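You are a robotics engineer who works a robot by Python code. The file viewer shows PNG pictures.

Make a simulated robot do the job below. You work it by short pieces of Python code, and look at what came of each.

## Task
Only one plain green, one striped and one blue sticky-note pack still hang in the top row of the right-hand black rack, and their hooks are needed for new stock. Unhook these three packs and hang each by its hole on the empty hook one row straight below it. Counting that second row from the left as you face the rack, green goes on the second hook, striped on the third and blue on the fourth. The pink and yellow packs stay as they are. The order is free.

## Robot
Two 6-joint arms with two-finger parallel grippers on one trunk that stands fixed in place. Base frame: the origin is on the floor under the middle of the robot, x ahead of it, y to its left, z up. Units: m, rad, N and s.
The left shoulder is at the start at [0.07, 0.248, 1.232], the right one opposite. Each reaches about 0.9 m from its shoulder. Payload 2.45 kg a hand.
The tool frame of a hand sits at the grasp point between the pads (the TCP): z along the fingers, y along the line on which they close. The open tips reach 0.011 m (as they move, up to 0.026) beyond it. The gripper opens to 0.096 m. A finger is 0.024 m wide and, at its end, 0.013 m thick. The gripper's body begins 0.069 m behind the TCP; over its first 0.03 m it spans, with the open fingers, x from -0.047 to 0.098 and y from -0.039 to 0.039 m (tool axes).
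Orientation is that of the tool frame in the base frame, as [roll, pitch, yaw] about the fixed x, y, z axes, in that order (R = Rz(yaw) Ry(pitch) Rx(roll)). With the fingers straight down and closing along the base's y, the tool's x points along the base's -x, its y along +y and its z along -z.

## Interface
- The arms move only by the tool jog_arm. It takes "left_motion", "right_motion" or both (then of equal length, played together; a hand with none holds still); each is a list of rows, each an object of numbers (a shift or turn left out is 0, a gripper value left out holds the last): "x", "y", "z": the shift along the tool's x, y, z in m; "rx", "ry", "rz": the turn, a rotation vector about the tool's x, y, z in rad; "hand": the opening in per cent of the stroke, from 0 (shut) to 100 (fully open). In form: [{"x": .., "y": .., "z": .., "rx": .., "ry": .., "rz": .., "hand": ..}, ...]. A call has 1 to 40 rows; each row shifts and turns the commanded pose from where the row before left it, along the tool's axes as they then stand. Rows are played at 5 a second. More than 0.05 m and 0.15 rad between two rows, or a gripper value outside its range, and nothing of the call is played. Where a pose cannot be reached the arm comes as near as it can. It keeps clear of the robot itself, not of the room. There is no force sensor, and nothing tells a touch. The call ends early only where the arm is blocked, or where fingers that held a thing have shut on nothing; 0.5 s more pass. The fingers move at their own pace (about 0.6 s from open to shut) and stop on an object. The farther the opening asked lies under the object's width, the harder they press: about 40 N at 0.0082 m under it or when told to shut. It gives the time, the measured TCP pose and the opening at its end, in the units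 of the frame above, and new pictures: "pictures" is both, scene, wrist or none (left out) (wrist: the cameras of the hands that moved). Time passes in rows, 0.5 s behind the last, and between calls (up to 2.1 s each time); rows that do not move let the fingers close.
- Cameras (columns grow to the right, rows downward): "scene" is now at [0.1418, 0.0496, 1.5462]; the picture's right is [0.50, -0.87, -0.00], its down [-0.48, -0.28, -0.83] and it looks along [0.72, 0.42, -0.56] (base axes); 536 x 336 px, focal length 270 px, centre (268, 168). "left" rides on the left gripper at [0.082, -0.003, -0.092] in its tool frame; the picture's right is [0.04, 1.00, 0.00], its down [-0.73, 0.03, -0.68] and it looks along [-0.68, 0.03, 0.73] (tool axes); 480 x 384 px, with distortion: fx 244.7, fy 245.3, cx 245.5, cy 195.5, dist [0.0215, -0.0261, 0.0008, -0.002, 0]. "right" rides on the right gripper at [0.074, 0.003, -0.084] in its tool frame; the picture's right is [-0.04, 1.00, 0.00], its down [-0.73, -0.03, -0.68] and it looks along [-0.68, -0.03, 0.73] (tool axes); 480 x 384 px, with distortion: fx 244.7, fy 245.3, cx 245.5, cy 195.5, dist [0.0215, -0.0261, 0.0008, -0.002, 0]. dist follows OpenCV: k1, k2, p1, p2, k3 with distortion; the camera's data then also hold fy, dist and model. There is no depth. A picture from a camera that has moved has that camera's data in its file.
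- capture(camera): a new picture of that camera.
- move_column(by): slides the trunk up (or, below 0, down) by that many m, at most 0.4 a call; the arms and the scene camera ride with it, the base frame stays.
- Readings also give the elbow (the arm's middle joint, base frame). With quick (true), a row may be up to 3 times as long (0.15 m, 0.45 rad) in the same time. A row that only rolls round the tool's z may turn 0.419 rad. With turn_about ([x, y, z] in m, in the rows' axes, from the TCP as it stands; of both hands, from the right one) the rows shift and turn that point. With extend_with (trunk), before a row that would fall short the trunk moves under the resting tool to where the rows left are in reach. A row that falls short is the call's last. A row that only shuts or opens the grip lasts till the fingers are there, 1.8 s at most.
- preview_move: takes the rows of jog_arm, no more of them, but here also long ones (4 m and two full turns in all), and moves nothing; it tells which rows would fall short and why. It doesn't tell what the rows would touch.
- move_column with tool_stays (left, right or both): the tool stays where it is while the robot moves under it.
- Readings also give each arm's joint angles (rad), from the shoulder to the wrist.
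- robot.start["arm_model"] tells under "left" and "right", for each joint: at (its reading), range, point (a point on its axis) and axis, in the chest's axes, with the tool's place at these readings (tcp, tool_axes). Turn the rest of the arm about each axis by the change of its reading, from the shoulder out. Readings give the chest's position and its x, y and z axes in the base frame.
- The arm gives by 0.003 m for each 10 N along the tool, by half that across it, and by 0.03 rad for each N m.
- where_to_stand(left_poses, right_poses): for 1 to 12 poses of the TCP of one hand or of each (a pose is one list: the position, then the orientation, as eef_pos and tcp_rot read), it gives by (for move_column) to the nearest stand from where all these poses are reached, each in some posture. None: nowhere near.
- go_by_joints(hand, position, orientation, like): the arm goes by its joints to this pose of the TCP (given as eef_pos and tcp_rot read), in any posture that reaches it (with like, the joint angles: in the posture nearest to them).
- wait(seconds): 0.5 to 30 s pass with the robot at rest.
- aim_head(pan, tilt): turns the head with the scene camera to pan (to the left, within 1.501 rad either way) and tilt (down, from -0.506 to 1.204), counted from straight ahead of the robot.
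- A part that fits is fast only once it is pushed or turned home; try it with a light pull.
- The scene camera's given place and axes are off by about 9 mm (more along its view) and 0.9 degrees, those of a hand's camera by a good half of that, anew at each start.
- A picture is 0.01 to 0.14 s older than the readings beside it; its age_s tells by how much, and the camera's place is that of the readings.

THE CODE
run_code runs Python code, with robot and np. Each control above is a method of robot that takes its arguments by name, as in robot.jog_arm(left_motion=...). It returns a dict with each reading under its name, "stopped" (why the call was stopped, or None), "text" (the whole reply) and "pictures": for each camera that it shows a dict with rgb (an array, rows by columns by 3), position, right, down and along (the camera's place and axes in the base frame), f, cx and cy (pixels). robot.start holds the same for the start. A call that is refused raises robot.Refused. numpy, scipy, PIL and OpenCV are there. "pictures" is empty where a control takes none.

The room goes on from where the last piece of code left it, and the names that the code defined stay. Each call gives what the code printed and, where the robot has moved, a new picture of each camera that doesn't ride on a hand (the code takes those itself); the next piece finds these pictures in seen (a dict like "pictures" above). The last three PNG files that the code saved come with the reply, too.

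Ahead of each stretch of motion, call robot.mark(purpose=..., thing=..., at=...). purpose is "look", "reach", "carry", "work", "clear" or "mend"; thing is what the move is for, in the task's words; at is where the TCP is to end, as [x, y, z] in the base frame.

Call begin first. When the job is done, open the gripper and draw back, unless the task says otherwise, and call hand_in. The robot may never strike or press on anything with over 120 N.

Request:
begin()

```text
The code runs in /workdir/runs/start0.
clock: 0.0
left_eef_pos: [0.5632, 0.2479, 1.321]
left_tcp_rot: [-3.141, -0.002, -3.14]
left_finger_gap: 0.0959
left_joint angles: [2.733, 0.0, 0.0, 1.374, 0.0, -1.356, 0.0]
left_elbow: [0.2455, 0.2488, 1.5655]
right_eef_pos: [0.5626, -0.2475, 1.3232]
right_tcp_rot: [3.142, -0.002, -3.142]
right_finger_gap: 0.096
right_joint angles: [2.735, 0.0, 0.0, 1.368, 0.0, -1.365, 0.0]
right_elbow: [0.2475, -0.2438, 1.5638]
trunk travel left (down, up): [-0.716, 0.124]
chest position: [0.0044, -0.0013, 1.2323]
chest axes: [[1.0, 0.0, -0.0037], [0.0, 1.0, 0.0], [0.0037, 0.0, 1.0]]
head pan, tilt: [0.522, 0.586]
at 0 s; pictures: scene
```

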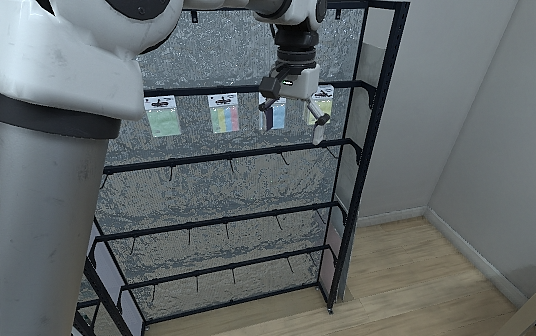

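```python
import numpy as np, cv2
from PIL import Image
print(robot.start.keys())
print(robot.start['arm_model'])
P={}
for c in ['scene','left','right']:
    r=robot.capture(camera=c)
    p=r['pictures'][c]; P[c]=p
    print(c,{k:v for k,v in p.items() if k!='rgb'})
    Image.fromarray(p['rgb']).resize((p['rgb'].shape[1]*2,p['rgb'].shape[0]*2),Image.LANCZOS).save(c+'.png')
```

```text
dict_keys(['stopped', 'text', 'clock', 'left_eef_pos', 'left_tcp_rot', 'left_finger_gap', 'left_joint angles', 'left_elbow', 'right_eef_pos', 'right_tcp_rot', 'right_finger_gap', 'right_joint angles', 'right_elbow', 'trunk travel left (down, up)', 'chest position', 'chest axes', 'head pan, tilt', 'pictures', 'arm_model'])
{'left': {'at': [2.73353, 0.0, 0.0, 1.3741, 0.0, -1.35682, 0.0], 'range': [[-1.15192, 2.96706], [-0.40143, 2.56563], [0.0, 0.0], [0.03491, 2.51327], [-2.86234, 2.86234], [-2.00713, 2.00713], [-3.00197, 3.00197]], 'point': [[0.0655, 0.1759, 0.0005], [0.0655, 0.2482, 0.0005], [0.1098, 0.2482, 0.1041], [0.2418, 0.2482, 0.3338], [0.3457, 0.2482, 0.3436], [0.5527, 0.2482, 0.2999], [0.5531, 0.2482, 0.2449]], 'axis': [[0.0, -1.0, 0.0], [-0.9194, 0.0, 0.3934], [0.0, 0.0, 0.0], [0.0, 1.0, -0.0001], [-0.9785, 0.0, 0.2062], [0.0, -1.0, 0.0], [-0.0063, 0.0, 1.0]], 'slides': [False, False, False, False, False, False, False], 'tcp': [0.554, 0.2482, 0.0934], 'tool_axes': [[-1.0, 0.0, -0.0063], [0.0, 1.0, 0.0], [0.0063, 0.0, -1.0]]}, 'right': {'at': [2.73441, 0.0, 0.0, 1.36747, 0.0, -1.36415, 0.0], 'range': [[-1.15192, 2.96706], [-0.40143, 2.56563], [0.0, 0.0], [0.03491, 2.51327], [-2.86234, 2.86234], [-2.00713, 2.00713], [-3.00197, 3.00197]], 'point': [[0.0655, -0.1759, 0.0005], [0.0655, -0.2483, 0.0005], [0.1098, -0.2483, 0.1042], [0.2416, -0.2483, 0.3339], [0.3453, -0.2483, 0.3445], [0.5527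, -0.2483, 0.3024], [0.5531, -0.2483, 0.2474]], 'axis': [[0.0, -1.0, 0.0], [0.9197, 0.0, -0.3927], [0.0, 0.0, 0.0], [0.0, 1.0, 0.0001], [0.98, 0.0, -0.1989], [0.0, -1.0, 0.0], [0.0063, 0.0, -1.0]], 'slides': [False, False, False, False, False, False, False], 'tcp': [0.554, -0.2483, 0.0958], 'tool_axes': [[-1.0, 0.0, -0.0063], [0.0, 1.0, 0.0], [0.0063, 0.0, -1.0]]}}
scene {'position': array([0.1418, 0.0496, 1.5462]), 'right': array([ 0.4986, -0.8668, -0.0018]), 'down': array([-0.4822, -0.2756, -0.8316]), 'along': array([ 0.7204,  0.4155, -0.5554]), 'f': 269.7, 'cx': 268.0, 'cy': 168.0, 'age_s': 0.088}
left {'position': array([0.4837, 0.2453, 1.4136]), 'right': array([-0.0404,  0.9992,  0.0012]), 'down': array([0.7348, 0.0289, 0.6778]), 'along': array([ 0.6771,  0.0282, -0.7353]), 'f': 244.7, 'cx': 245.5, 'cy': 195.5, 'fy': 245.3, 'dist': array([ 0.0215, -0.0261,  0.0008, -0.002 ,  0.    ]), 'model': 'radial', 'age_s': 0.117}
right {'position': array([ 0.4904, -0.2449,  1.4076]), 'right': array([ 0.0416,  0.9991, -0.0012]), 'down': array([ 0.7347, -0.0297,  0.6778]), 'along': array([ 0.6771, -0.0291, -0.7353]), 'f': 244.7, 'cx': 245.5, 'cy': 195.5, 'fy': 245.3, 'dist': array([ 0.0215, -0.0261,  0.0008, -0.002 ,  0.    ]), 'model': 'radial', 'age_s': 0.118}
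at 1 s; pictures: scene.png, left.png, right.png
```

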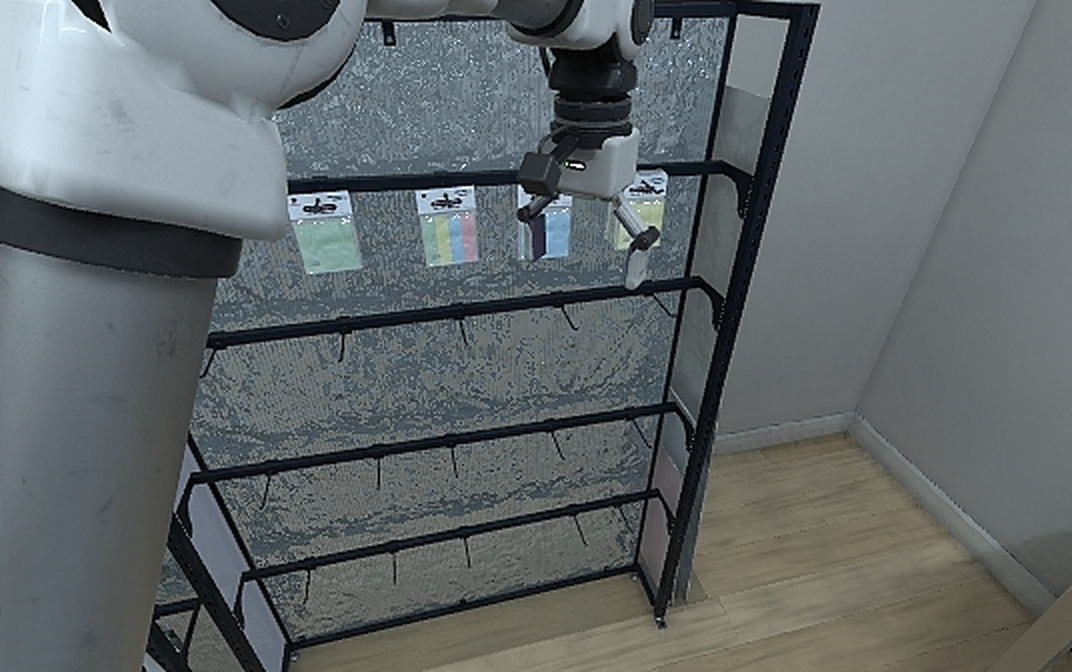

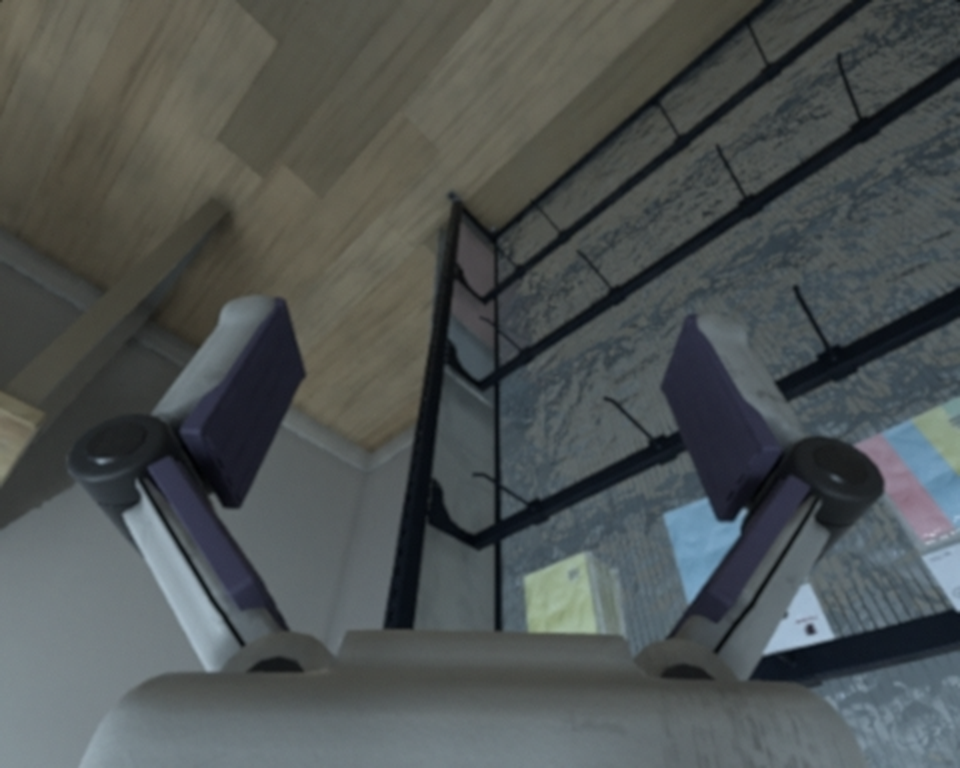

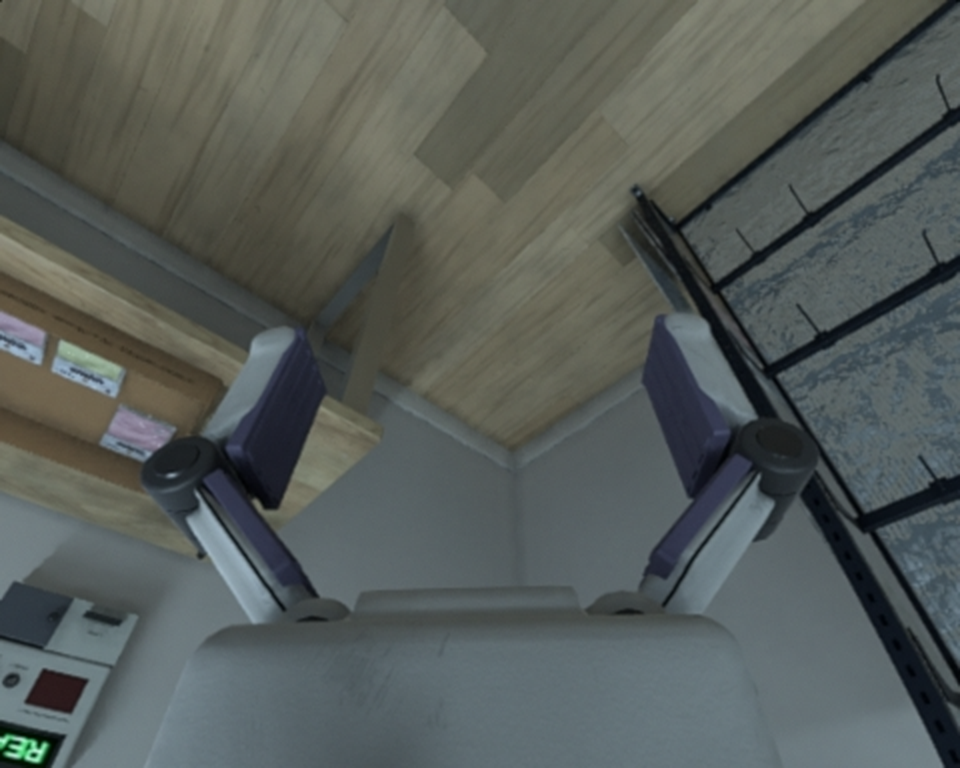

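```python
def crop(p,box,s,name,gamma=1.0):
    a=p['rgb'] if isinstance(p,dict) else p
    if gamma!=1: a=(255*(a/255.)**gamma).astype(np.uint8)
    im=Image.fromarray(a).crop(box); im=im.resize((im.width*s,im.height*s),Image.BICUBIC); im.save(name)
crop(P['scene'],(130,70,260,190),8,'a.png',0.8)
crop(P['scene'],(250,70,390,190),8,'b.png',0.8)
crop(P['left'],(220,130,480,350),4,'c.png',0.8)
```

```text
at 1 s; pictures: a.png, b.png, c.png
```

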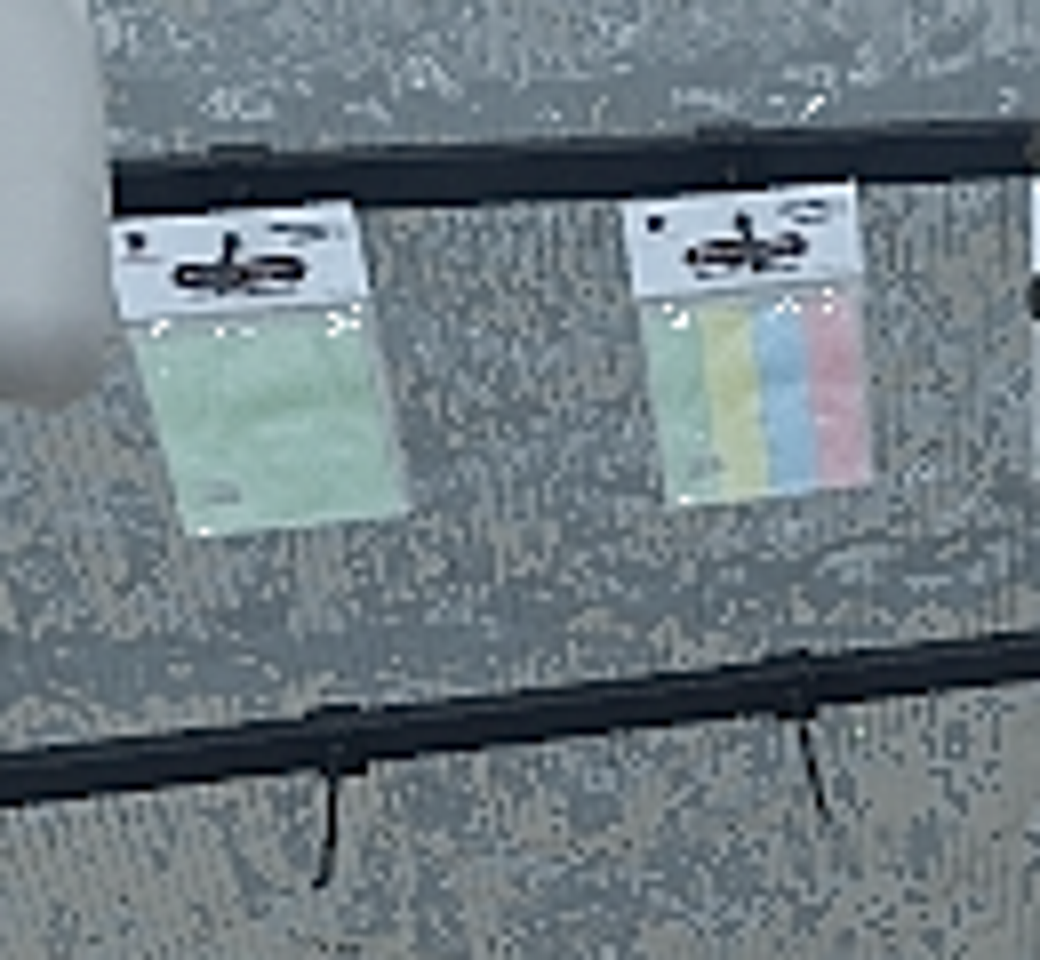

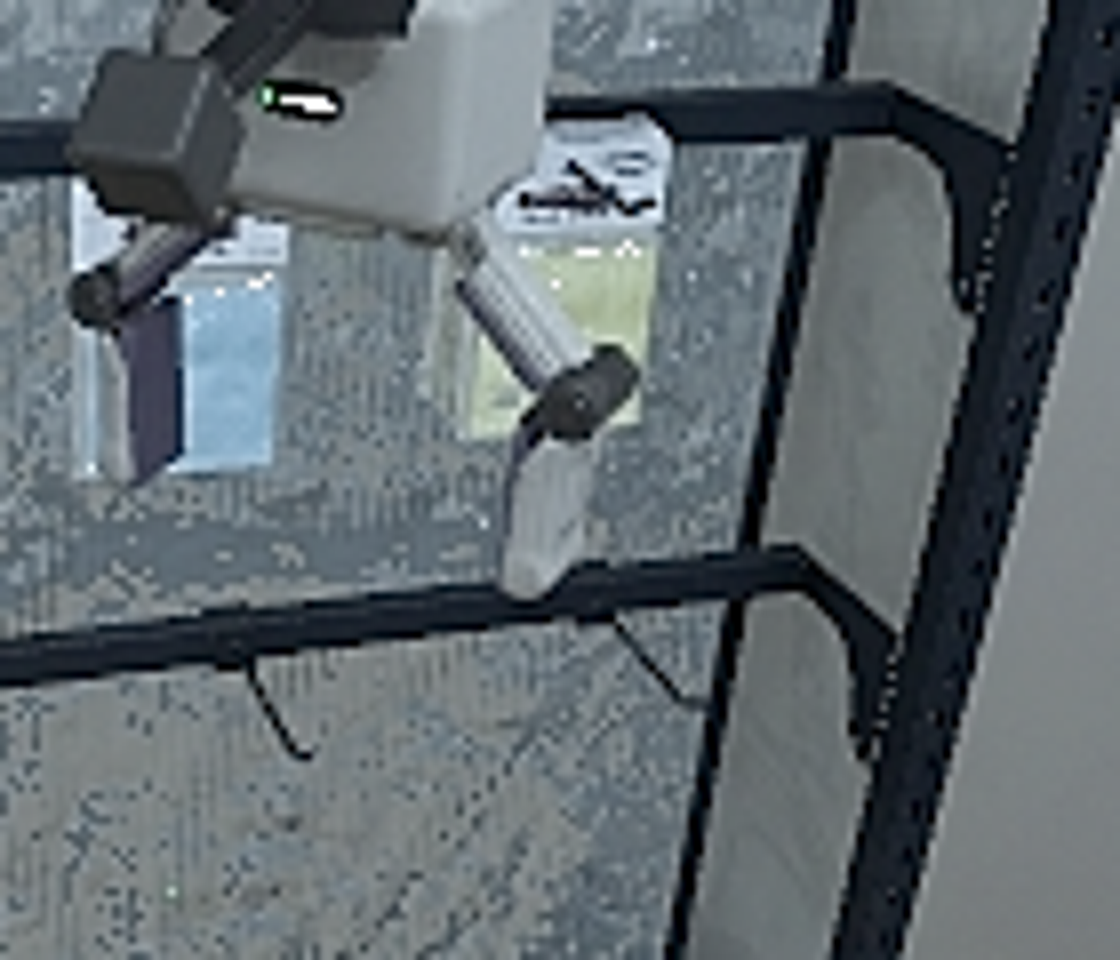

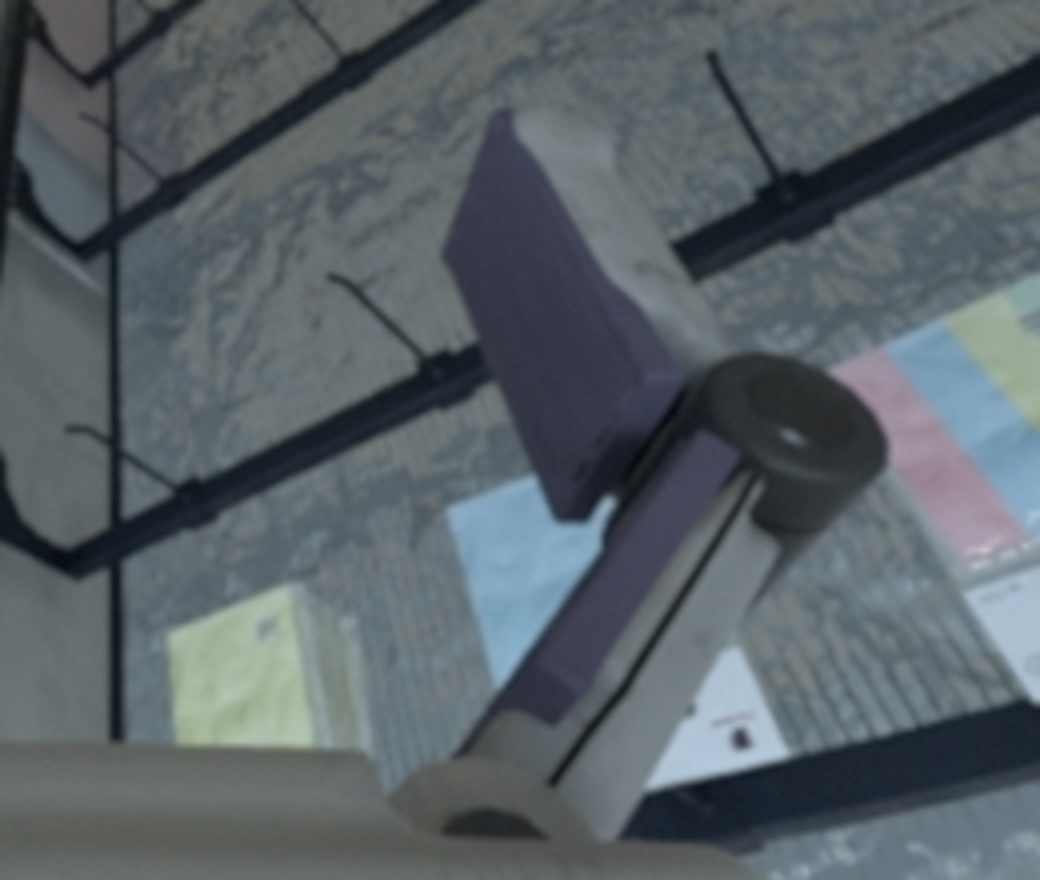

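```python
from scipy.spatial.transform import Rotation as Rot
np.set_printoptions(precision=4,suppress=True,linewidth=160)
def axes(p):
    M=np.array([p['right'],p['down'],p['along']]).T
    u,s,vt=np.linalg.svd(M); return u@vt
def K(p): return np.array([[p['f'],0,p['cx']],[0,p.get('fy',p['f']),p['cy']],[0,0,1.]])
def ray(p,uv):
    d=np.array(p.get('dist',np.zeros(5)),float)
    xy=cv2.undistortPoints(np.array([[uv]],float),K(p),d)[0,0]
    v=axes(p)@np.array([xy[0],xy[1],1]); return np.array(p['position']),v/np.linalg.norm(v)
def proj(p,X):
    X=np.atleast_2d(X); c=(X-p['position'])@axes(p)
    d=np.array(p.get('dist',np.zeros(5)),float)
    return cv2.projectPoints(c.reshape(-1,1,3),np.zeros(3),np.zeros(3),K(p),d)[0].reshape(-1,2)
def tri(obs):
    A=np.zeros((3,3));b=np.zeros(3)
    for p,uv in obs:
        o,v=ray(p,uv);M=np.eye(3)-np.outer(v,v);A+=M;b+=M@o
    X=np.linalg.solve(A,b)
    return X,[np.round(proj(p,X)[0]-uv,1) for p,uv in obs]
S,L,R_=P['scene'],P['left'],P['right']
a=lambda x,y:(130+x/8,70+y/8); b=lambda x,y:(250+x/8,70+y/8); c=lambda x,y:(220+x/4,130+y/4)
pts={'tip3':(a(830,820),c(711,53)),'root3':(a(801,712),c(786,186)),
'tip4':(b(313,755),c(329,275)),'root4':(b(245,660),c(433,364)),
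'tip5':(b(706,706),c(66,430)),'root5':(b(608,614),c(187,494)),
'blueBR':(b(272,462),c(447,508)),'yelBR':(b(642,425),c(167,634)),'yelBL':(b(470,438),c(294,588)),'blueTL':(b(72,172),c(792,757)),'corner':(b(797,548),c(75,577))}
for k,(u,v) in pts.items(): print(k,tri([(S,u),(L,v)]))
print('foot',tri([(S,(330.5,313)),(L,(226,97)),(R_,(318,93))]))
```

```text
tip3 (array([0.6686, 0.4786, 1.0856]), [array([-1.7, -0.9]), array([-4.4, -0.1])])
root3 (array([0.7287, 0.5378, 1.085 ]), [array([-1.8, -1.4]), array([-5. , -1.1])])
tip4 (array([0.8132, 0.3649, 1.0654]), [array([-2.1,  0.3]), array([-3.1,  1.6])])
root4 (array([0.8963, 0.4415, 1.0467]), [array([-2.4,  0. ]), array([-3.8,  1.2])])
tip5 (array([0.9709, 0.242 , 1.0412]), [array([-0.5,  0.5]), array([-0.5,  0.9])])
root5 (array([1.1065, 0.3322, 0.9954]), [array([-0.8,  0.8]), array([-0.8,  1.3])])
blueBR (array([0.8577, 0.4095, 1.1674]), [array([-1.9,  0.4]), array([-3.3,  1.6])])
yelBR (array([1.041 , 0.3067, 1.1347]), [array([-0.2,  0.4]), array([-0.1,  0.6])])
yelBL (array([1.005 , 0.3768, 1.1254]), [array([-0.6,  0.7]), array([-0.6,  1.3])])
blueTL (array([0.6378, 0.3583, 1.3559]), [array([-0.1,  0.8]), array([0.9, 2.9])])
corner (array([1.1601, 0.2523, 1.0318]), [array([-0.3,  0.4]), array([-0.2,  0.6])])
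foot (array([ 1.0356,  0.1527, -0.0236]), [array([-0.4,  1.4]), array([-0.6,  0.2]), array([0.7, 1.2])])
at 1 s; pictures: none, as the robot has not moved
```

```python
crop(P['right'],(300,0,480,290),4,'a.png',0.7)
crop(P['left'],(200,0,480,220),4,'c.png',0.7)
crop(P['scene'],(70,130,390,336),4,'b.png',0.8)
```

```text
at 1 s; pictures: a.png, c.png, b.png
```

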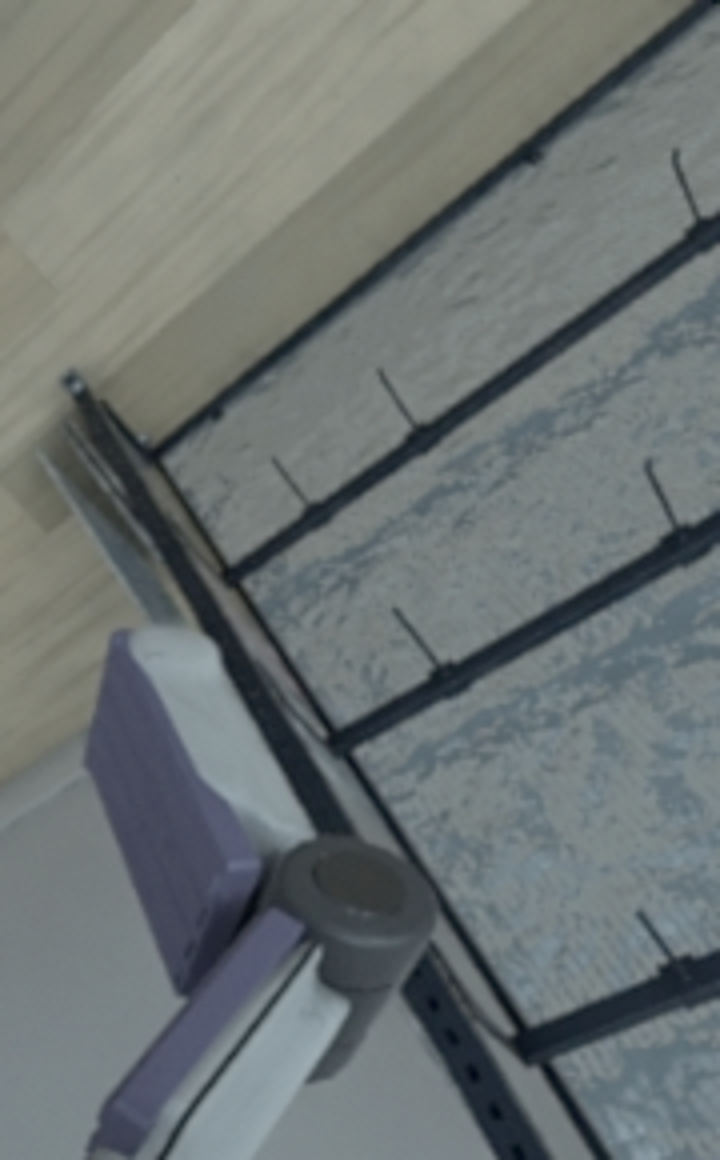

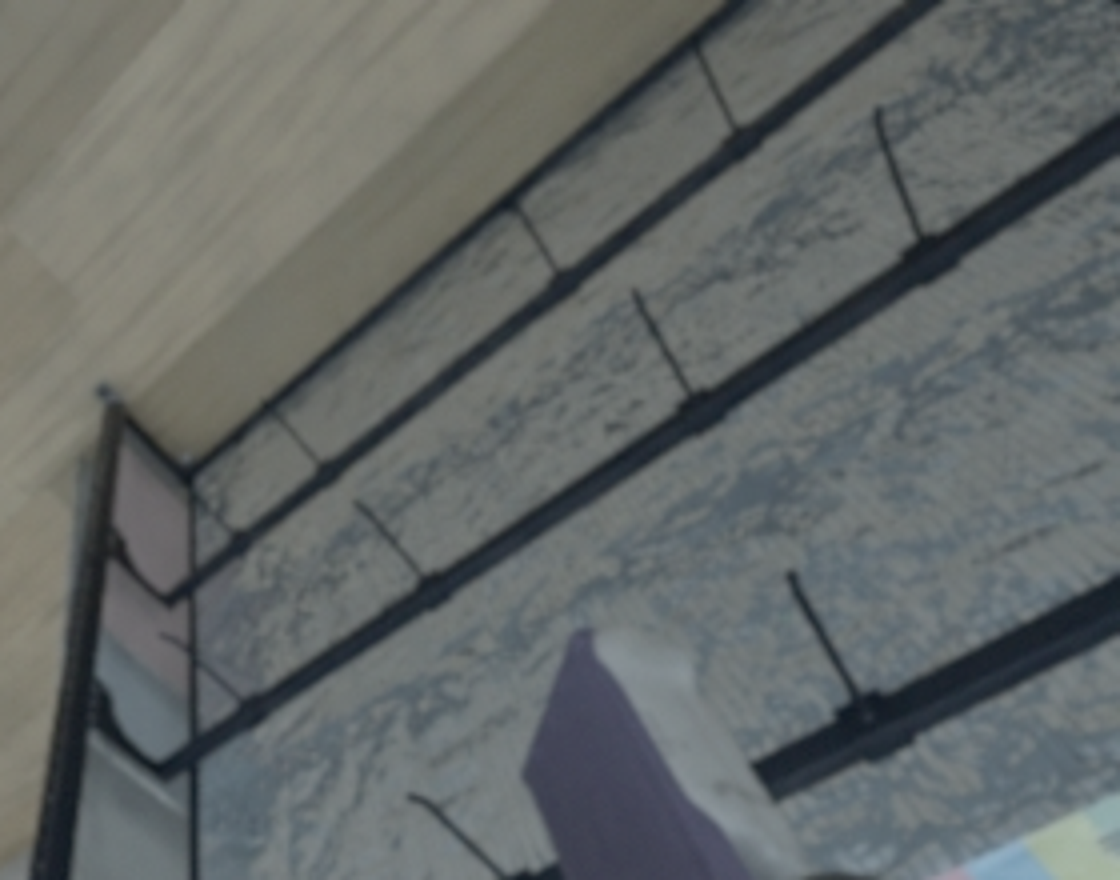

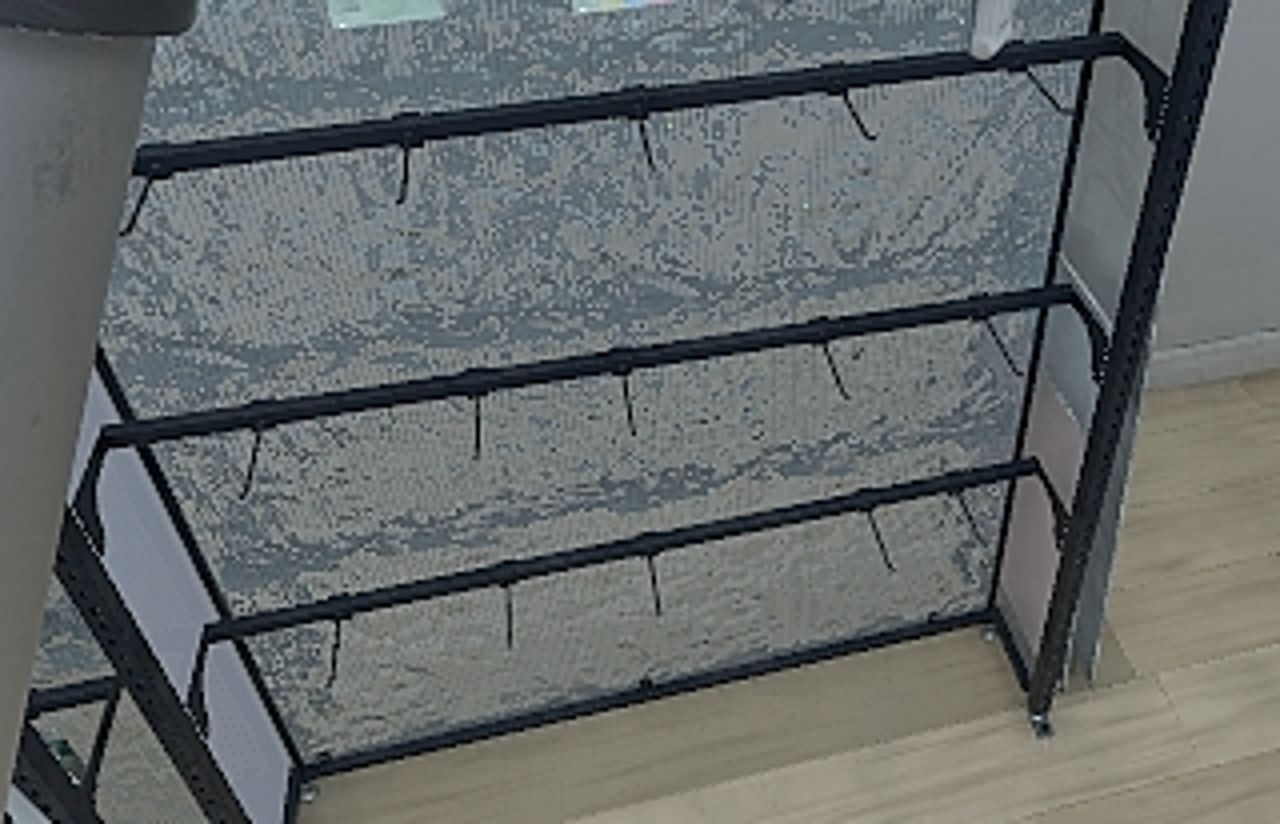

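```python
from scipy.optimize import least_squares
r_=lambda x,y:(300+x/4,y/4); l_=lambda x,y:(200+x/4,y/4); s_=lambda x,y:(70+x/4,130+y/4)
O={ # (row,col,kind): [(cam,uv)]
(2,1,'t'):[('S',s_(119,234))],(2,1,'r'):[('S',s_(152,173))],
(2,2,'t'):[('S',a(314,886))],(2,2,'r'):[('S',a(335,765))],
(2,3,'t'):[('S',a(830,820)),('L',c(711,53))],(2,3,'r'):[('S',a(801,708)),('L',c(786,186))],
(2,4,'t'):[('S',b(313,755)),('L',c(329,275))],(2,4,'r'):[('S',b(243,657)),('L',c(433,364))],
(2,5,'t'):[('S',b(706,706)),('L',c(66,430)),('R',r_(640,912))],(2,5,'r'):[('S',b(606,612)),('L',c(187,494)),('R',r_(678,968))],
(3,2,'t'):[('S',s_(477,458)),('L',l_(880,107))],(3,2,'r'):[('S',s_(477,393)),('L',l_(925,247))],
(3,3,'t'):[('S',s_(634,435)),('L',l_(635,290))],(3,3,'r'):[('S',s_(624,370)),('L',l_(697,403))],
(3,4,'t'):[('S',s_(848,399)),('L',l_(356,503)),('R',r_(649,460))],(3,4,'r'):[('S',s_(824,339)),('L',l_(427,585)),('R',r_(680,538))],
(3,5,'t'):[('S',s_(1022,375)),('L',l_(160,635)),('R',r_(395,608))],(3,5,'r'):[('S',s_(984,316)),('L',l_(248,707)),('R',r_(443,672))],
(4,3,'t'):[('S',s_(659,614)),('R',r_(676,150))],(4,3,'r'):[('S',s_(650,552)),('L',l_(562,277)),('R',r_(701,226))],
(4,4,'t'):[('S',s_(893,571)),('R',r_(380,370))],(4,4,'r'):[('S',s_(869,509)),('L',l_(325,468)),('R',r_(421,432))],
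(4,5,'t'):[('R',r_(274,458))],(4,5,'r'):[('S',s_(957,491)),('L',l_(237,540)),('R',r_(313,509))],
}
cams={'S':S,'L':L,'R':R_}
def adj(p,e):
    q=dict(p);M=axes(p)@Rot.from_rotvec(e[3:]).as_matrix()
    q['position']=p['position']+axes(p)@e[:3];q['right'],q['down'],q['along']=M.T;return q
hooks=sorted({k[:2] for k in O})
def unpack(x):
    th,d0,Lh,dz=x[:4];zs=dict(zip((2,3,4),x[4:7]));us=dict(zip(hooks,x[7:7+len(hooks)]));e=x[7+len(hooks):].reshape(3,6)
    n=np.array([np.cos(th),np.sin(th),0]);u=np.array([-n[1],n[0],0])
    X={k:n*(d0-(Lh if k[2]=='t' else 0))+u*us[k[:2]]+np.array([0,0,zs[k[0]]+(dz if k[2]=='t' else 0)]) for k in O}
    return X,e
def res(x):
    X,e=unpack(x);cs={k:adj(cams[k],e[i]) for i,k in enumerate('SLR')}
    r=[(proj(cs[cn],X[k])[0]-uv)/0.5 for k in O for cn,uv in O[k]]
    sg=np.array([[.005,.005,.008,.009,.009,.009],[.003,.003,.004,.005,.005,.005],[.003,.003,.004,.005,.005,.005]])
    return np.concatenate(r+[(e/sg).ravel()])
x0=np.r_[0.9,0.9,0.1,0,1.05,0.75,0.45,np.zeros(len(hooks)),np.zeros(18)]
so=least_squares(res,x0,loss='soft_l1');print(so.x[:7],np.degrees(so.x[0]),dict(zip(hooks,so.x[7:].round(3))),np.sqrt(np.mean(so.fun**2)))
X,e=unpack(so.x);print(e)
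for k in X:
    if k[0]==2:print(k,X[k])
print(np.sqrt(np.diag(np.linalg.inv(so.jac.T@so.jac)))[:12])
```

```text
[0.7678 0.9432 0.0987 0.0095 1.0391 0.7324 0.4339] 43.99286145940094 {(2, 1): np.float64(0.274), (2, 2): np.float64(0.078), (2, 3): np.float64(-0.119), (2, 4): np.float64(-0.303), (2, 5): np.float64(-0.482), (3, 2): np.float64(0.066), (3, 3): np.float64(-0.081), (3, 4): np.float64(-0.294), (3, 5): np.float64(-0.476), (4, 3): np.float64(-0.086), (4, 4): np.float64(-0.356), (4, 5): np.float64(-0.472)} 1.4527050480176216
[[-0.0008  0.0074 -0.0038 -0.0042 -0.0066 -0.0137]
 [-0.0006  0.0015  0.0134  0.0133 -0.011  -0.0038]
 [ 0.0008  0.0002 -0.01    0.0041  0.0052  0.0038]]
(2, 1, 't') [0.4176 0.7833 1.0486]
(2, 1, 'r') [0.4886 0.8519 1.0391]
(2, 2, 't') [0.5535 0.6425 1.0486]
(2, 2, 'r') [0.6246 0.7111 1.0391]
(2, 3, 't') [0.6901 0.501  1.0486]
(2, 3, 'r') [0.7611 0.5696 1.0391]
(2, 4, 't') [0.8182 0.3683 1.0486]
(2, 4, 'r') [0.8893 0.4369 1.0391]
(2, 5, 't') [0.9422 0.2398 1.0486]
(2, 5, 'r') [1.0133 0.3084 1.0391]
[0.0067 0.0117 0.0025 0.0017 0.0114 0.0159 0.0212 0.0097 0.0073 0.0062 0.0068 0.008 ]
at 1 s; pictures: none, as the robot has not moved
```

```python
th=so.x[0];N=np.array([np.cos(th),np.sin(th),0]);U=np.array([-N[1],N[0],0]);Z=np.array([0,0,1.])
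F=np.array([N,U,Z]).T
S2=adj(S,e[0]);L2=adj(L,e[1])
def onplane(p,uv,d,nn=None):
    nn=N if nn is None else nn
    o,v=ray(p,uv);return o+v*(d-o@nn)/(v@nn)
for d in (0.87,0.89,0.91):
    print(d)
    for k,uv in {'gTL':a(108,216),'gTR':a(352,201),'gBL':a(188,540),'gBR':a(400,515),'gMR':a(370,300),'ghole':a(231,240),'sTL':a(622,198),'sTR':a(854,181),'sBL':a(668,506),'sBR':a(872,483),'shole':a(742,222),'bBL':b(77,480),'bBR':b(272,462),'bTL':b(72,172)}.items():
        print('  ',k,onplane(S2,uv,d)@F)
for k,(u,v) in pts.items(): t=tri([(S2,u),(L2,v)]);print(k,t[0]@F,t[1])
print('bar top',onplane(S2,a(500,148),.943)@F,onplane(S2,a(500,203),.943)@F)
print('shoulder',np.array([.07,.248,1.232])@F,np.array([.07,-.248,1.232])@F,'tcp',np.array(robot.start['left_eef_pos'])@F, 'cam',S['position']@F)
```

```text
0.87
   gTL [0.87   0.0954 1.3014]
   gTR [0.87   0.0194 1.3009]
   gBL [0.87   0.0966 1.1836]
   gBR [0.87   0.0237 1.1854]
   gMR [0.87   0.0197 1.2665]
   ghole [0.87   0.0597 1.2906]
   sTL [ 0.87   -0.0682  1.2955]
   sTR [ 0.87   -0.1477  1.2958]
   sBL [ 0.87   -0.0713  1.1785]
   sBR [ 0.87   -0.1477  1.1798]
   shole [ 0.87   -0.1079  1.2841]
   bBL [ 0.87   -0.2114  1.1743]
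   bBR [ 0.87   -0.2896  1.1737]
   bTL [ 0.87   -0.211   1.2945]
0.89
   gTL [0.89   0.0996 1.2949]
   gTR [0.89   0.0215 1.2943]
   gBL [0.89   0.1009 1.1739]
   gBR [0.89   0.0259 1.1757]
   gMR [0.89   0.0219 1.259 ]
   ghole [0.89   0.0629 1.2838]
   sTL [ 0.89   -0.0684  1.2888]
   sTR [ 0.89   -0.1501  1.2891]
   sBL [ 0.89   -0.0716  1.1687]
   sBR [ 0.89   -0.1501  1.17  ]
   shole [ 0.89   -0.1092  1.2771]
   bBL [ 0.89   -0.2155  1.1643]
   bBR [ 0.89   -0.2958  1.1638]
   bTL [ 0.89   -0.2151  1.2878]
0.91
   gTL [0.91   0.1039 1.2884]
   gTR [0.91   0.0237 1.2878]
   gBL [0.91   0.1051 1.1642]
   gBR [0.91   0.0282 1.1661]
   gMR [0.91   0.024  1.2516]
   ghole [0.91   0.0662 1.2771]
   sTL [ 0.91   -0.0686  1.2822]
   sTR [ 0.91   -0.1524  1.2824]
   sBL [ 0.91   -0.0719  1.1589]
   sBR [ 0.91   -0.1524  1.1602]
   shole [ 0.91   -0.1105  1.2702]
   bBL [ 0.91   -0.2196  1.1544]
   bBR [ 0.91   -0.302   1.1538]
   bTL [ 0.91   -0.2191  1.2811]
tip3 [ 0.8416 -0.1199  1.0477] [array([0.1, 0.1]), array([ 0.3, -0. ])]
root3 [ 0.9448 -0.1185  1.0366] [array([-0.2, -0.1]), array([-0.5, -0.1])]
tip4 [ 0.8334 -0.3011  1.0579] [array([-0.,  0.]), array([-0.,  0.])]
root4 [ 0.9448 -0.3032  1.0383] [array([-0.2,  0. ]), array([-0.3,  0.1])]
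tip5 [ 0.8387 -0.4795  1.0542] [array([ 0.1, -0.1]), array([ 0.1, -0.2])]
root5 [ 0.9643 -0.4912  1.0275] [array([-0.2,  0.2]), array([-0.2,  0.3])]
blueBR [ 0.8707 -0.2905  1.1735] [array([ 0.2, -0.1]), array([ 0.4, -0.2])]
yelBR [ 0.8998 -0.4615  1.1586] [array([-0.1,  0.1]), array([-0.1,  0.2])]
yelBL [ 0.9036 -0.386   1.1591] [array([ 0., -0.]), array([ 0. , -0.1])]
blueTL [ 0.9288 -0.223   1.2728] [array([0. , 0.7]), array([0.8, 1.6])]
corner [ 0.9526 -0.5793  1.0589] [array([-0.2,  0.3]), array([-0.1,  0.4])]
bar top [ 0.943  -0.0276  1.2928] [ 0.943  -0.0246  1.2725]
shoulder [0.2226 0.1298 1.232 ] [-0.1219 -0.227   1.232 ] tcp [ 0.5774 -0.2128  1.321 ] cam [ 0.1365 -0.0628  1.5462]
at 1 s; pictures: none, as the robot has not moved
```

```python
AM=robot.start['arm_model']['left']
def fk(q,chest):
    T=np.eye(4);pts_=[]
    for i in range(7):
        ax=np.array(AM['axis'][i]);pt=np.array(AM['point'][i])
        pts_.append(T[:3,:3]@pt+T[:3,3]+chest)
        if np.linalg.norm(ax)<.5: continue
        Rm=Rot.from_rotvec(ax/np.linalg.norm(ax)*(q[i]-AM['at'][i])).as_matrix()
        A=np.eye(4);A[:3,:3]=Rm;A[:3,3]=pt-Rm@pt;T=T@A
    return T[:3,:3]@AM['tcp']+T[:3,3]+chest,T[:3,:3]@np.array(AM['tool_axes']).T,pts_
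idx=[0,1,3,4,5,6];lo=np.array(AM['range'])[idx,0];hi=np.array(AM['range'])[idx,1]
def ik(p,Rm,q0,chest):
    def f(x):
        q=np.zeros(7);q[idx]=x;pp,RR,_=fk(q,chest)
        return np.r_[pp-p,0.3*Rot.from_matrix(RR@Rm.T).as_rotvec()]
    s=least_squares(f,np.clip(np.array(q0)[idx],lo+1e-4,hi-1e-4),bounds=(lo,hi));q=np.zeros(7);q[idx]=s.x;return q,np.linalg.norm(s.fun)
RG=np.array([-Z,U,N]).T
p0=np.array(robot.start['left_eef_pos']);R0=Rot.from_euler('xyz',robot.start['left_tcp_rot']).as_matrix()
def interp(p0,R0,p1,R1,t):
    return p0+(p1-p0)*t,R0@Rot.from_rotvec(Rot.from_matrix(R0.T@R1).as_rotvec()*t).as_matrix()
for dz in (0,-0.1,-0.2,-0.3):
    ch=np.array(robot.start['chest position'])+[0,0,dz];q=np.array(robot.start['left_joint angles'])
    print('dz',dz)
    for i,t in enumerate(np.linspace(0,1,21)):
        p,Rm=interp(p0+[0,0,dz],R0,F@[0.76,-0.26,1.2],RG,t);q,er=ik(p,Rm,q,ch)
        if i%4==0:print('  ',round(t,2),q.round(2),round(er,4))
    pp=np.array([0.76,-0.26,1.2])
    for w in [(.905,-.26,1.2),(.82,-.26,1.21),(.82,-.303,.98),(.905,-.303,.97),(.8,-.303,.97),(.8,-.11,1.2),(.905,-.11,1.2),(.82,-.11,1.2),(.82,-.119,.98),(.905,-.119,.97),(.8,-.119,.97),(.8,.065,1.2),(.905,.065,1.2),(.82,.065,1.2),(.82,.078,.98),(.905,.078,.97)]:
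        for t in np.linspace(0,1,6)[1:]: q,er=ik(F@(pp+(np.array(w)-pp)*t),RG,q,ch)
        pp=np.array(w);print('  ',w,q.round(2),round(er,4),'elbow',(fk(q,ch)[2][3]@F).round(2))
```

```text
dz 0
   0.0 [ 2.71  0.    0.    1.36 -0.   -1.36  0.  ] 0.0
   0.2 [ 2.77 -0.02  0.    1.55 -0.15 -0.93  0.2 ] 0.0
   0.4 [ 2.76 -0.06  0.    1.72 -0.52 -0.54  0.67] 0.0
   0.6 [ 2.67 -0.11  0.    1.83 -1.52 -0.44  1.8 ] 0.0
   0.8 [ 2.48 -0.14  0.    1.82 -2.05 -0.76  2.49] 0.0
   1.0 [ 2.24 -0.13  0.    1.66 -2.15 -1.15  2.71] 0.0
   (0.905, -0.26, 1.2) [ 2.02  0.09  0.    1.12 -2.24 -0.94  2.45] 0.0 elbow [ 0.5  -0.09  1.37]
   (0.82, -0.26, 1.21) [ 2.18 -0.02  0.    1.47 -2.22 -1.08  2.6 ] 0.0 elbow [ 0.45 -0.1   1.42]
   (0.82, -0.303, 0.98) [ 1.6  -0.07  0.    0.98 -2.2  -1.17  2.65] 0.0 elbow [ 0.47 -0.15  1.21]
   (0.905, -0.303, 0.97) [ 1.26  0.03  0.    0.18 -2.04 -0.85  2.24] 0.0046 elbow [ 0.48 -0.11  1.09]
   (0.8, -0.303, 0.97) [ 1.6  -0.09  0.    1.04 -2.2  -1.21  2.69] 0.0 elbow [ 0.47 -0.16  1.22]
   (0.8, -0.11, 1.2) [ 2.36  0.3   0.    1.94 -2.58 -1.34  2.75] 0.0 elbow [0.5  0.02 1.47]
   (0.905, -0.11, 1.2) [ 2.24  0.4   0.    1.56 -2.65 -1.1   2.63] 0.0 elbow [0.53 0.03 1.42]
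   (0.82, -0.11, 1.2) [ 2.34  0.33  0.    1.87 -2.6  -1.3   2.72] 0.0 elbow [0.5  0.02 1.46]
   (0.82, -0.119, 0.98) [ 1.78  0.24  0.    1.59 -2.6  -1.43  3.  ] 0.0001 elbow [ 0.54 -0.06  1.28]
   (0.905, -0.119, 0.97) [ 1.67  0.3   0.    1.23 -2.64 -1.19  2.91] 0.0 elbow [ 0.56 -0.04  1.24]
   (0.8, -0.119, 0.97) [ 1.77  0.2   0.    1.62 -2.56 -1.46  3.  ] 0.0089 elbow [ 0.54 -0.07  1.28]
   (0.8, 0.065, 1.2) [ 2.69  0.93  0.    2.15 -2.86 -1.45  2.29] 0.0399 elbow [0.52 0.26 1.42]
   (0.905, 0.065, 1.2) [ 2.52  0.86  0.    1.75 -2.86 -1.13  2.35] 0.037 elbow [0.54 0.22 1.42]
   (0.82, 0.065, 1.2) [ 2.67  0.92  0.    2.08 -2.86 -1.39  2.29] 0.04 elbow [0.52 0.25 1.42]
   (0.82, 0.078, 0.98) [ 1.82  0.63  0.    1.79 -2.86 -1.63  3.  ] 0.0456 elbow [0.59 0.08 1.28]
   (0.905, 0.078, 0.97) [ 1.73  0.63  0.    1.43 -2.86 -1.34  2.98] 0.0438 elbow [0.59 0.08 1.25]
dz -0.1
   0.0 [ 2.71  0.    0.    1.36 -0.   -1.36  0.  ] 0.0
   0.2 [ 2.78 -0.02  0.    1.51 -0.14 -0.99  0.19] 0.0
   0.4 [ 2.8  -0.06  0.    1.65 -0.44 -0.64  0.57] 0.0
   0.6 [ 2.75 -0.1   0.    1.74 -1.19 -0.47  1.42] 0.0
   0.8 [ 2.62 -0.13  0.    1.75 -1.86 -0.67  2.22] 0.0
   1.0 [ 2.43 -0.13  0.    1.64 -2.07 -1.02  2.53] 0.0
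   (0.905, -0.26, 1.2) [ 2.17  0.09  0.    1.1  -2.13 -0.85  2.26] 0.0 elbow [ 0.48 -0.07  1.32]
   (0.82, -0.26, 1.21) [ 2.35 -0.02  0.    1.45 -2.12 -0.97  2.41] 0.0 elbow [ 0.42 -0.08  1.38]
   (0.82, -0.303, 0.98) [ 1.85 -0.08  0.    1.2  -2.18 -1.14  2.63] 0.0 elbow [ 0.47 -0.15  1.21]
   (0.905, -0.303, 0.97) [ 1.65  0.03  0.    0.74 -2.16 -0.94  2.42] 0.0 elbow [ 0.5  -0.12  1.13]
   (0.8, -0.303, 0.97) [ 1.86 -0.11  0.    1.26 -2.17 -1.18  2.68] 0.0 elbow [ 0.46 -0.15  1.21]
   (0.8, -0.11, 1.2) [ 2.59  0.29  0.    1.92 -2.5  -1.18  2.56] 0.0 elbow [0.45 0.06 1.42]
   (0.905, -0.11, 1.2) [ 2.43  0.39  0.    1.54 -2.55 -0.97  2.45] 0.0 elbow [0.5  0.06 1.38]
   (0.82, -0.11, 1.2) [ 2.56  0.32  0.    1.86 -2.51 -1.15  2.54] 0.0 elbow [0.46 0.06 1.41]
   (0.82, -0.119, 0.98) [ 2.04  0.27  0.    1.76 -2.61 -1.4   2.9 ] 0.0 elbow [ 0.53 -0.03  1.27]
   (0.905, -0.119, 0.97) [ 1.93  0.35  0.    1.43 -2.66 -1.19  2.82] 0.0 elbow [ 0.56 -0.02  1.23]
   (0.8, -0.119, 0.97) [ 2.03  0.24  0.    1.81 -2.59 -1.45  2.94] 0.0 elbow [ 0.53 -0.04  1.27]
   (0.8, 0.065, 1.2) [ 2.97  1.03  0.    2.14 -2.86 -1.35  2.01] 0.0149 elbow [0.49 0.32 1.32]
   (0.905, 0.065, 1.2) [ 2.79  0.95  0.    1.76 -2.86 -1.01  2.1 ] 0.0087 elbow [0.51 0.28 1.33]
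   (0.82, 0.065, 1.2) [ 2.97  1.05  0.    2.07 -2.86 -1.28  1.98] 0.0106 elbow [0.49 0.32 1.31]
   (0.82, 0.078, 0.98) [ 2.18  0.73  0.    1.97 -2.86 -1.57  2.74] 0.0576 elbow [0.57 0.14 1.27]
   (0.905, 0.078, 0.97) [ 2.08  0.72  0.    1.62 -2.86 -1.29  2.73] 0.0549 elbow [0.58 0.13 1.24]
dz -0.2
   0.0 [ 2.71  0.    0.    1.36 -0.   -1.36  0.  ] 0.0
   0.2 [ 2.79 -0.02  0.    1.46 -0.14 -1.05  0.18] 0.0
   0.4 [ 2.82 -0.05  0.    1.56 -0.39 -0.75  0.5 ] 0.0
   0.6 [ 2.81 -0.09  0.    1.63 -0.92 -0.55  1.11] 0.0
   0.8 [ 2.72 -0.12  0.    1.63 -1.59 -0.63  1.87] 0.0
   1.0 [ 2.58 -0.12  0.    1.54 -1.94 -0.91  2.27] 0.0
   (0.905, -0.26, 1.2) [ 2.27  0.09  0.    0.97 -1.92 -0.76  1.96] 0.0 elbow [ 0.46 -0.06  1.25]
   (0.82, -0.26, 1.21) [ 2.47 -0.02  0.    1.33 -1.96 -0.86  2.15] 0.0 elbow [ 0.4  -0.05  1.31]
   (0.82, -0.303, 0.98) [ 2.06 -0.08  0.    1.3  -2.13 -1.07  2.54] 0.0 elbow [ 0.45 -0.13  1.18]
   (0.905, -0.303, 0.97) [ 1.88  0.03  0.    0.9  -2.13 -0.91  2.35] 0.0 elbow [ 0.49 -0.12  1.12]
   (0.8, -0.303, 0.97) [ 2.07 -0.11  0.    1.37 -2.12 -1.1   2.59] 0.0 elbow [ 0.44 -0.14  1.19]
   (0.8, -0.11, 1.2) [ 2.76  0.27  0.    1.82 -2.35 -1.    2.34] 0.0 elbow [0.41 0.09 1.36]
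   (0.905, -0.11, 1.2) [ 2.56  0.36  0.    1.44 -2.38 -0.83  2.21] 0.0 elbow [0.47 0.07 1.31]
   (0.82, -0.11, 1.2) [ 2.72  0.29  0.    1.76 -2.36 -0.98  2.31] 0.0 elbow [0.42 0.09 1.35]
   (0.82, -0.119, 0.98) [ 2.29  0.3   0.    1.85 -2.59 -1.31  2.76] 0.0 elbow [0.51 0.01 1.25]
   (0.905, -0.119, 0.97) [ 2.16  0.37  0.    1.53 -2.64 -1.12  2.68] 0.0 elbow [0.54 0.01 1.2 ]
   (0.8, -0.119, 0.97) [ 2.28  0.27  0.    1.91 -2.57 -1.36  2.8 ] 0.0 elbow [ 0.5  -0.    1.25]
   (0.8, 0.065, 1.2) [ 2.97  0.76  0.    1.98 -2.65 -1.21  2.08] 0.0468 elbow [0.46 0.26 1.3 ]
   (0.905, 0.065, 1.2) [ 2.93  0.86  0.    1.67 -2.69 -0.88  1.93] 0.0 elbow [0.48 0.28 1.27]
   (0.82, 0.065, 1.2) [ 2.97  0.79  0.    1.92 -2.66 -1.15  2.04] 0.0378 elbow [0.46 0.27 1.29]
   (0.82, 0.078, 0.98) [ 2.62  0.92  0.    2.07 -2.86 -1.41  2.32] 0.0504 elbow [0.53 0.25 1.21]
   (0.905, 0.078, 0.97) [ 2.45  0.85  0.    1.74 -2.86 -1.16  2.4 ] 0.048 elbow [0.55 0.21 1.2 ]
dz -0.3
   0.0 [ 2.71  0.    0.    1.36 -0.   -1.36  0.  ] 0.0
   0.2 [ 2.79 -0.02  0.    1.4  -0.13 -1.11  0.17] 0.0
   0.4 [ 2.84 -0.05  0.    1.45 -0.35 -0.86  0.43] 0.0
   0.6 [ 2.84 -0.08  0.    1.48 -0.74 -0.67  0.87] 0.0
   0.8 [ 2.78 -0.1   0.    1.46 -1.29 -0.65  1.48] 0.0
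   1.0 [ 2.66 -0.1   0.    1.35 -1.72 -0.82  1.93] 0.0
   (0.905, -0.26, 1.2) [ 2.27  0.08  0.    0.65 -1.56 -0.71  1.49] 0.0 elbow [ 0.46 -0.06  1.15]
   (0.82, -0.26, 1.21) [ 2.53 -0.01  0.    1.11 -1.7  -0.78  1.77] 0.0 elbow [ 0.39 -0.04  1.22]
   (0.82, -0.303, 0.98) [ 2.23 -0.08  0.    1.3  -2.04 -0.97  2.37] 0.0 elbow [ 0.43 -0.11  1.14]
   (0.905, -0.303, 0.97) [ 2.04  0.03  0.    0.91 -2.02 -0.84  2.18] 0.0 elbow [ 0.48 -0.1   1.08]
   (0.8, -0.303, 0.97) [ 2.25 -0.11  0.    1.38 -2.04 -1.    2.43] 0.0 elbow [ 0.41 -0.12  1.15]
   (0.8, -0.11, 1.2) [ 2.86  0.23  0.    1.64 -2.13 -0.84  2.04] 0.0 elbow [0.37 0.1  1.28]
   (0.905, -0.11, 1.2) [ 2.63  0.32  0.    1.24 -2.09 -0.69  1.87] 0.0 elbow [0.45 0.07 1.23]
   (0.82, -0.11, 1.2) [ 2.82  0.25  0.    1.57 -2.13 -0.82  2.01] 0.0 elbow [0.39 0.1  1.27]
   (0.82, -0.119, 0.98) [ 2.51  0.3   0.    1.85 -2.51 -1.17  2.58] 0.0 elbow [0.47 0.04 1.2 ]
   (0.905, -0.119, 0.97) [ 2.36  0.37  0.    1.54 -2.56 -1.01  2.51] 0.0 elbow [0.51 0.04 1.16]
   (0.8, -0.119, 0.97) [ 2.51  0.27  0.    1.92 -2.51 -1.22  2.63] 0.0 elbow [0.46 0.04 1.21]
   (0.8, 0.065, 1.2) [ 2.97  0.56  0.    1.7  -2.37 -0.99  1.93] 0.0727 elbow [0.42 0.21 1.24]
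   (0.905, 0.065, 1.2) [ 2.97  0.71  0.    1.48 -2.39 -0.71  1.72] 0.0015 elbow [0.45 0.25 1.21]
   (0.82, 0.065, 1.2) [ 2.97  0.59  0.    1.65 -2.38 -0.93  1.88] 0.0602 elbow [0.43 0.22 1.23]
   (0.82, 0.078, 0.98) [ 2.97  1.09  0.    2.08 -2.86 -1.3   1.95] 0.0214 elbow [0.5  0.33 1.1 ]
   (0.905, 0.078, 0.97) [ 2.77  0.98  0.    1.77 -2.86 -1.03  2.09] 0.0218 elbow [0.51 0.28 1.12]
at 1 s; pictures: none, as the robot has not moved
```

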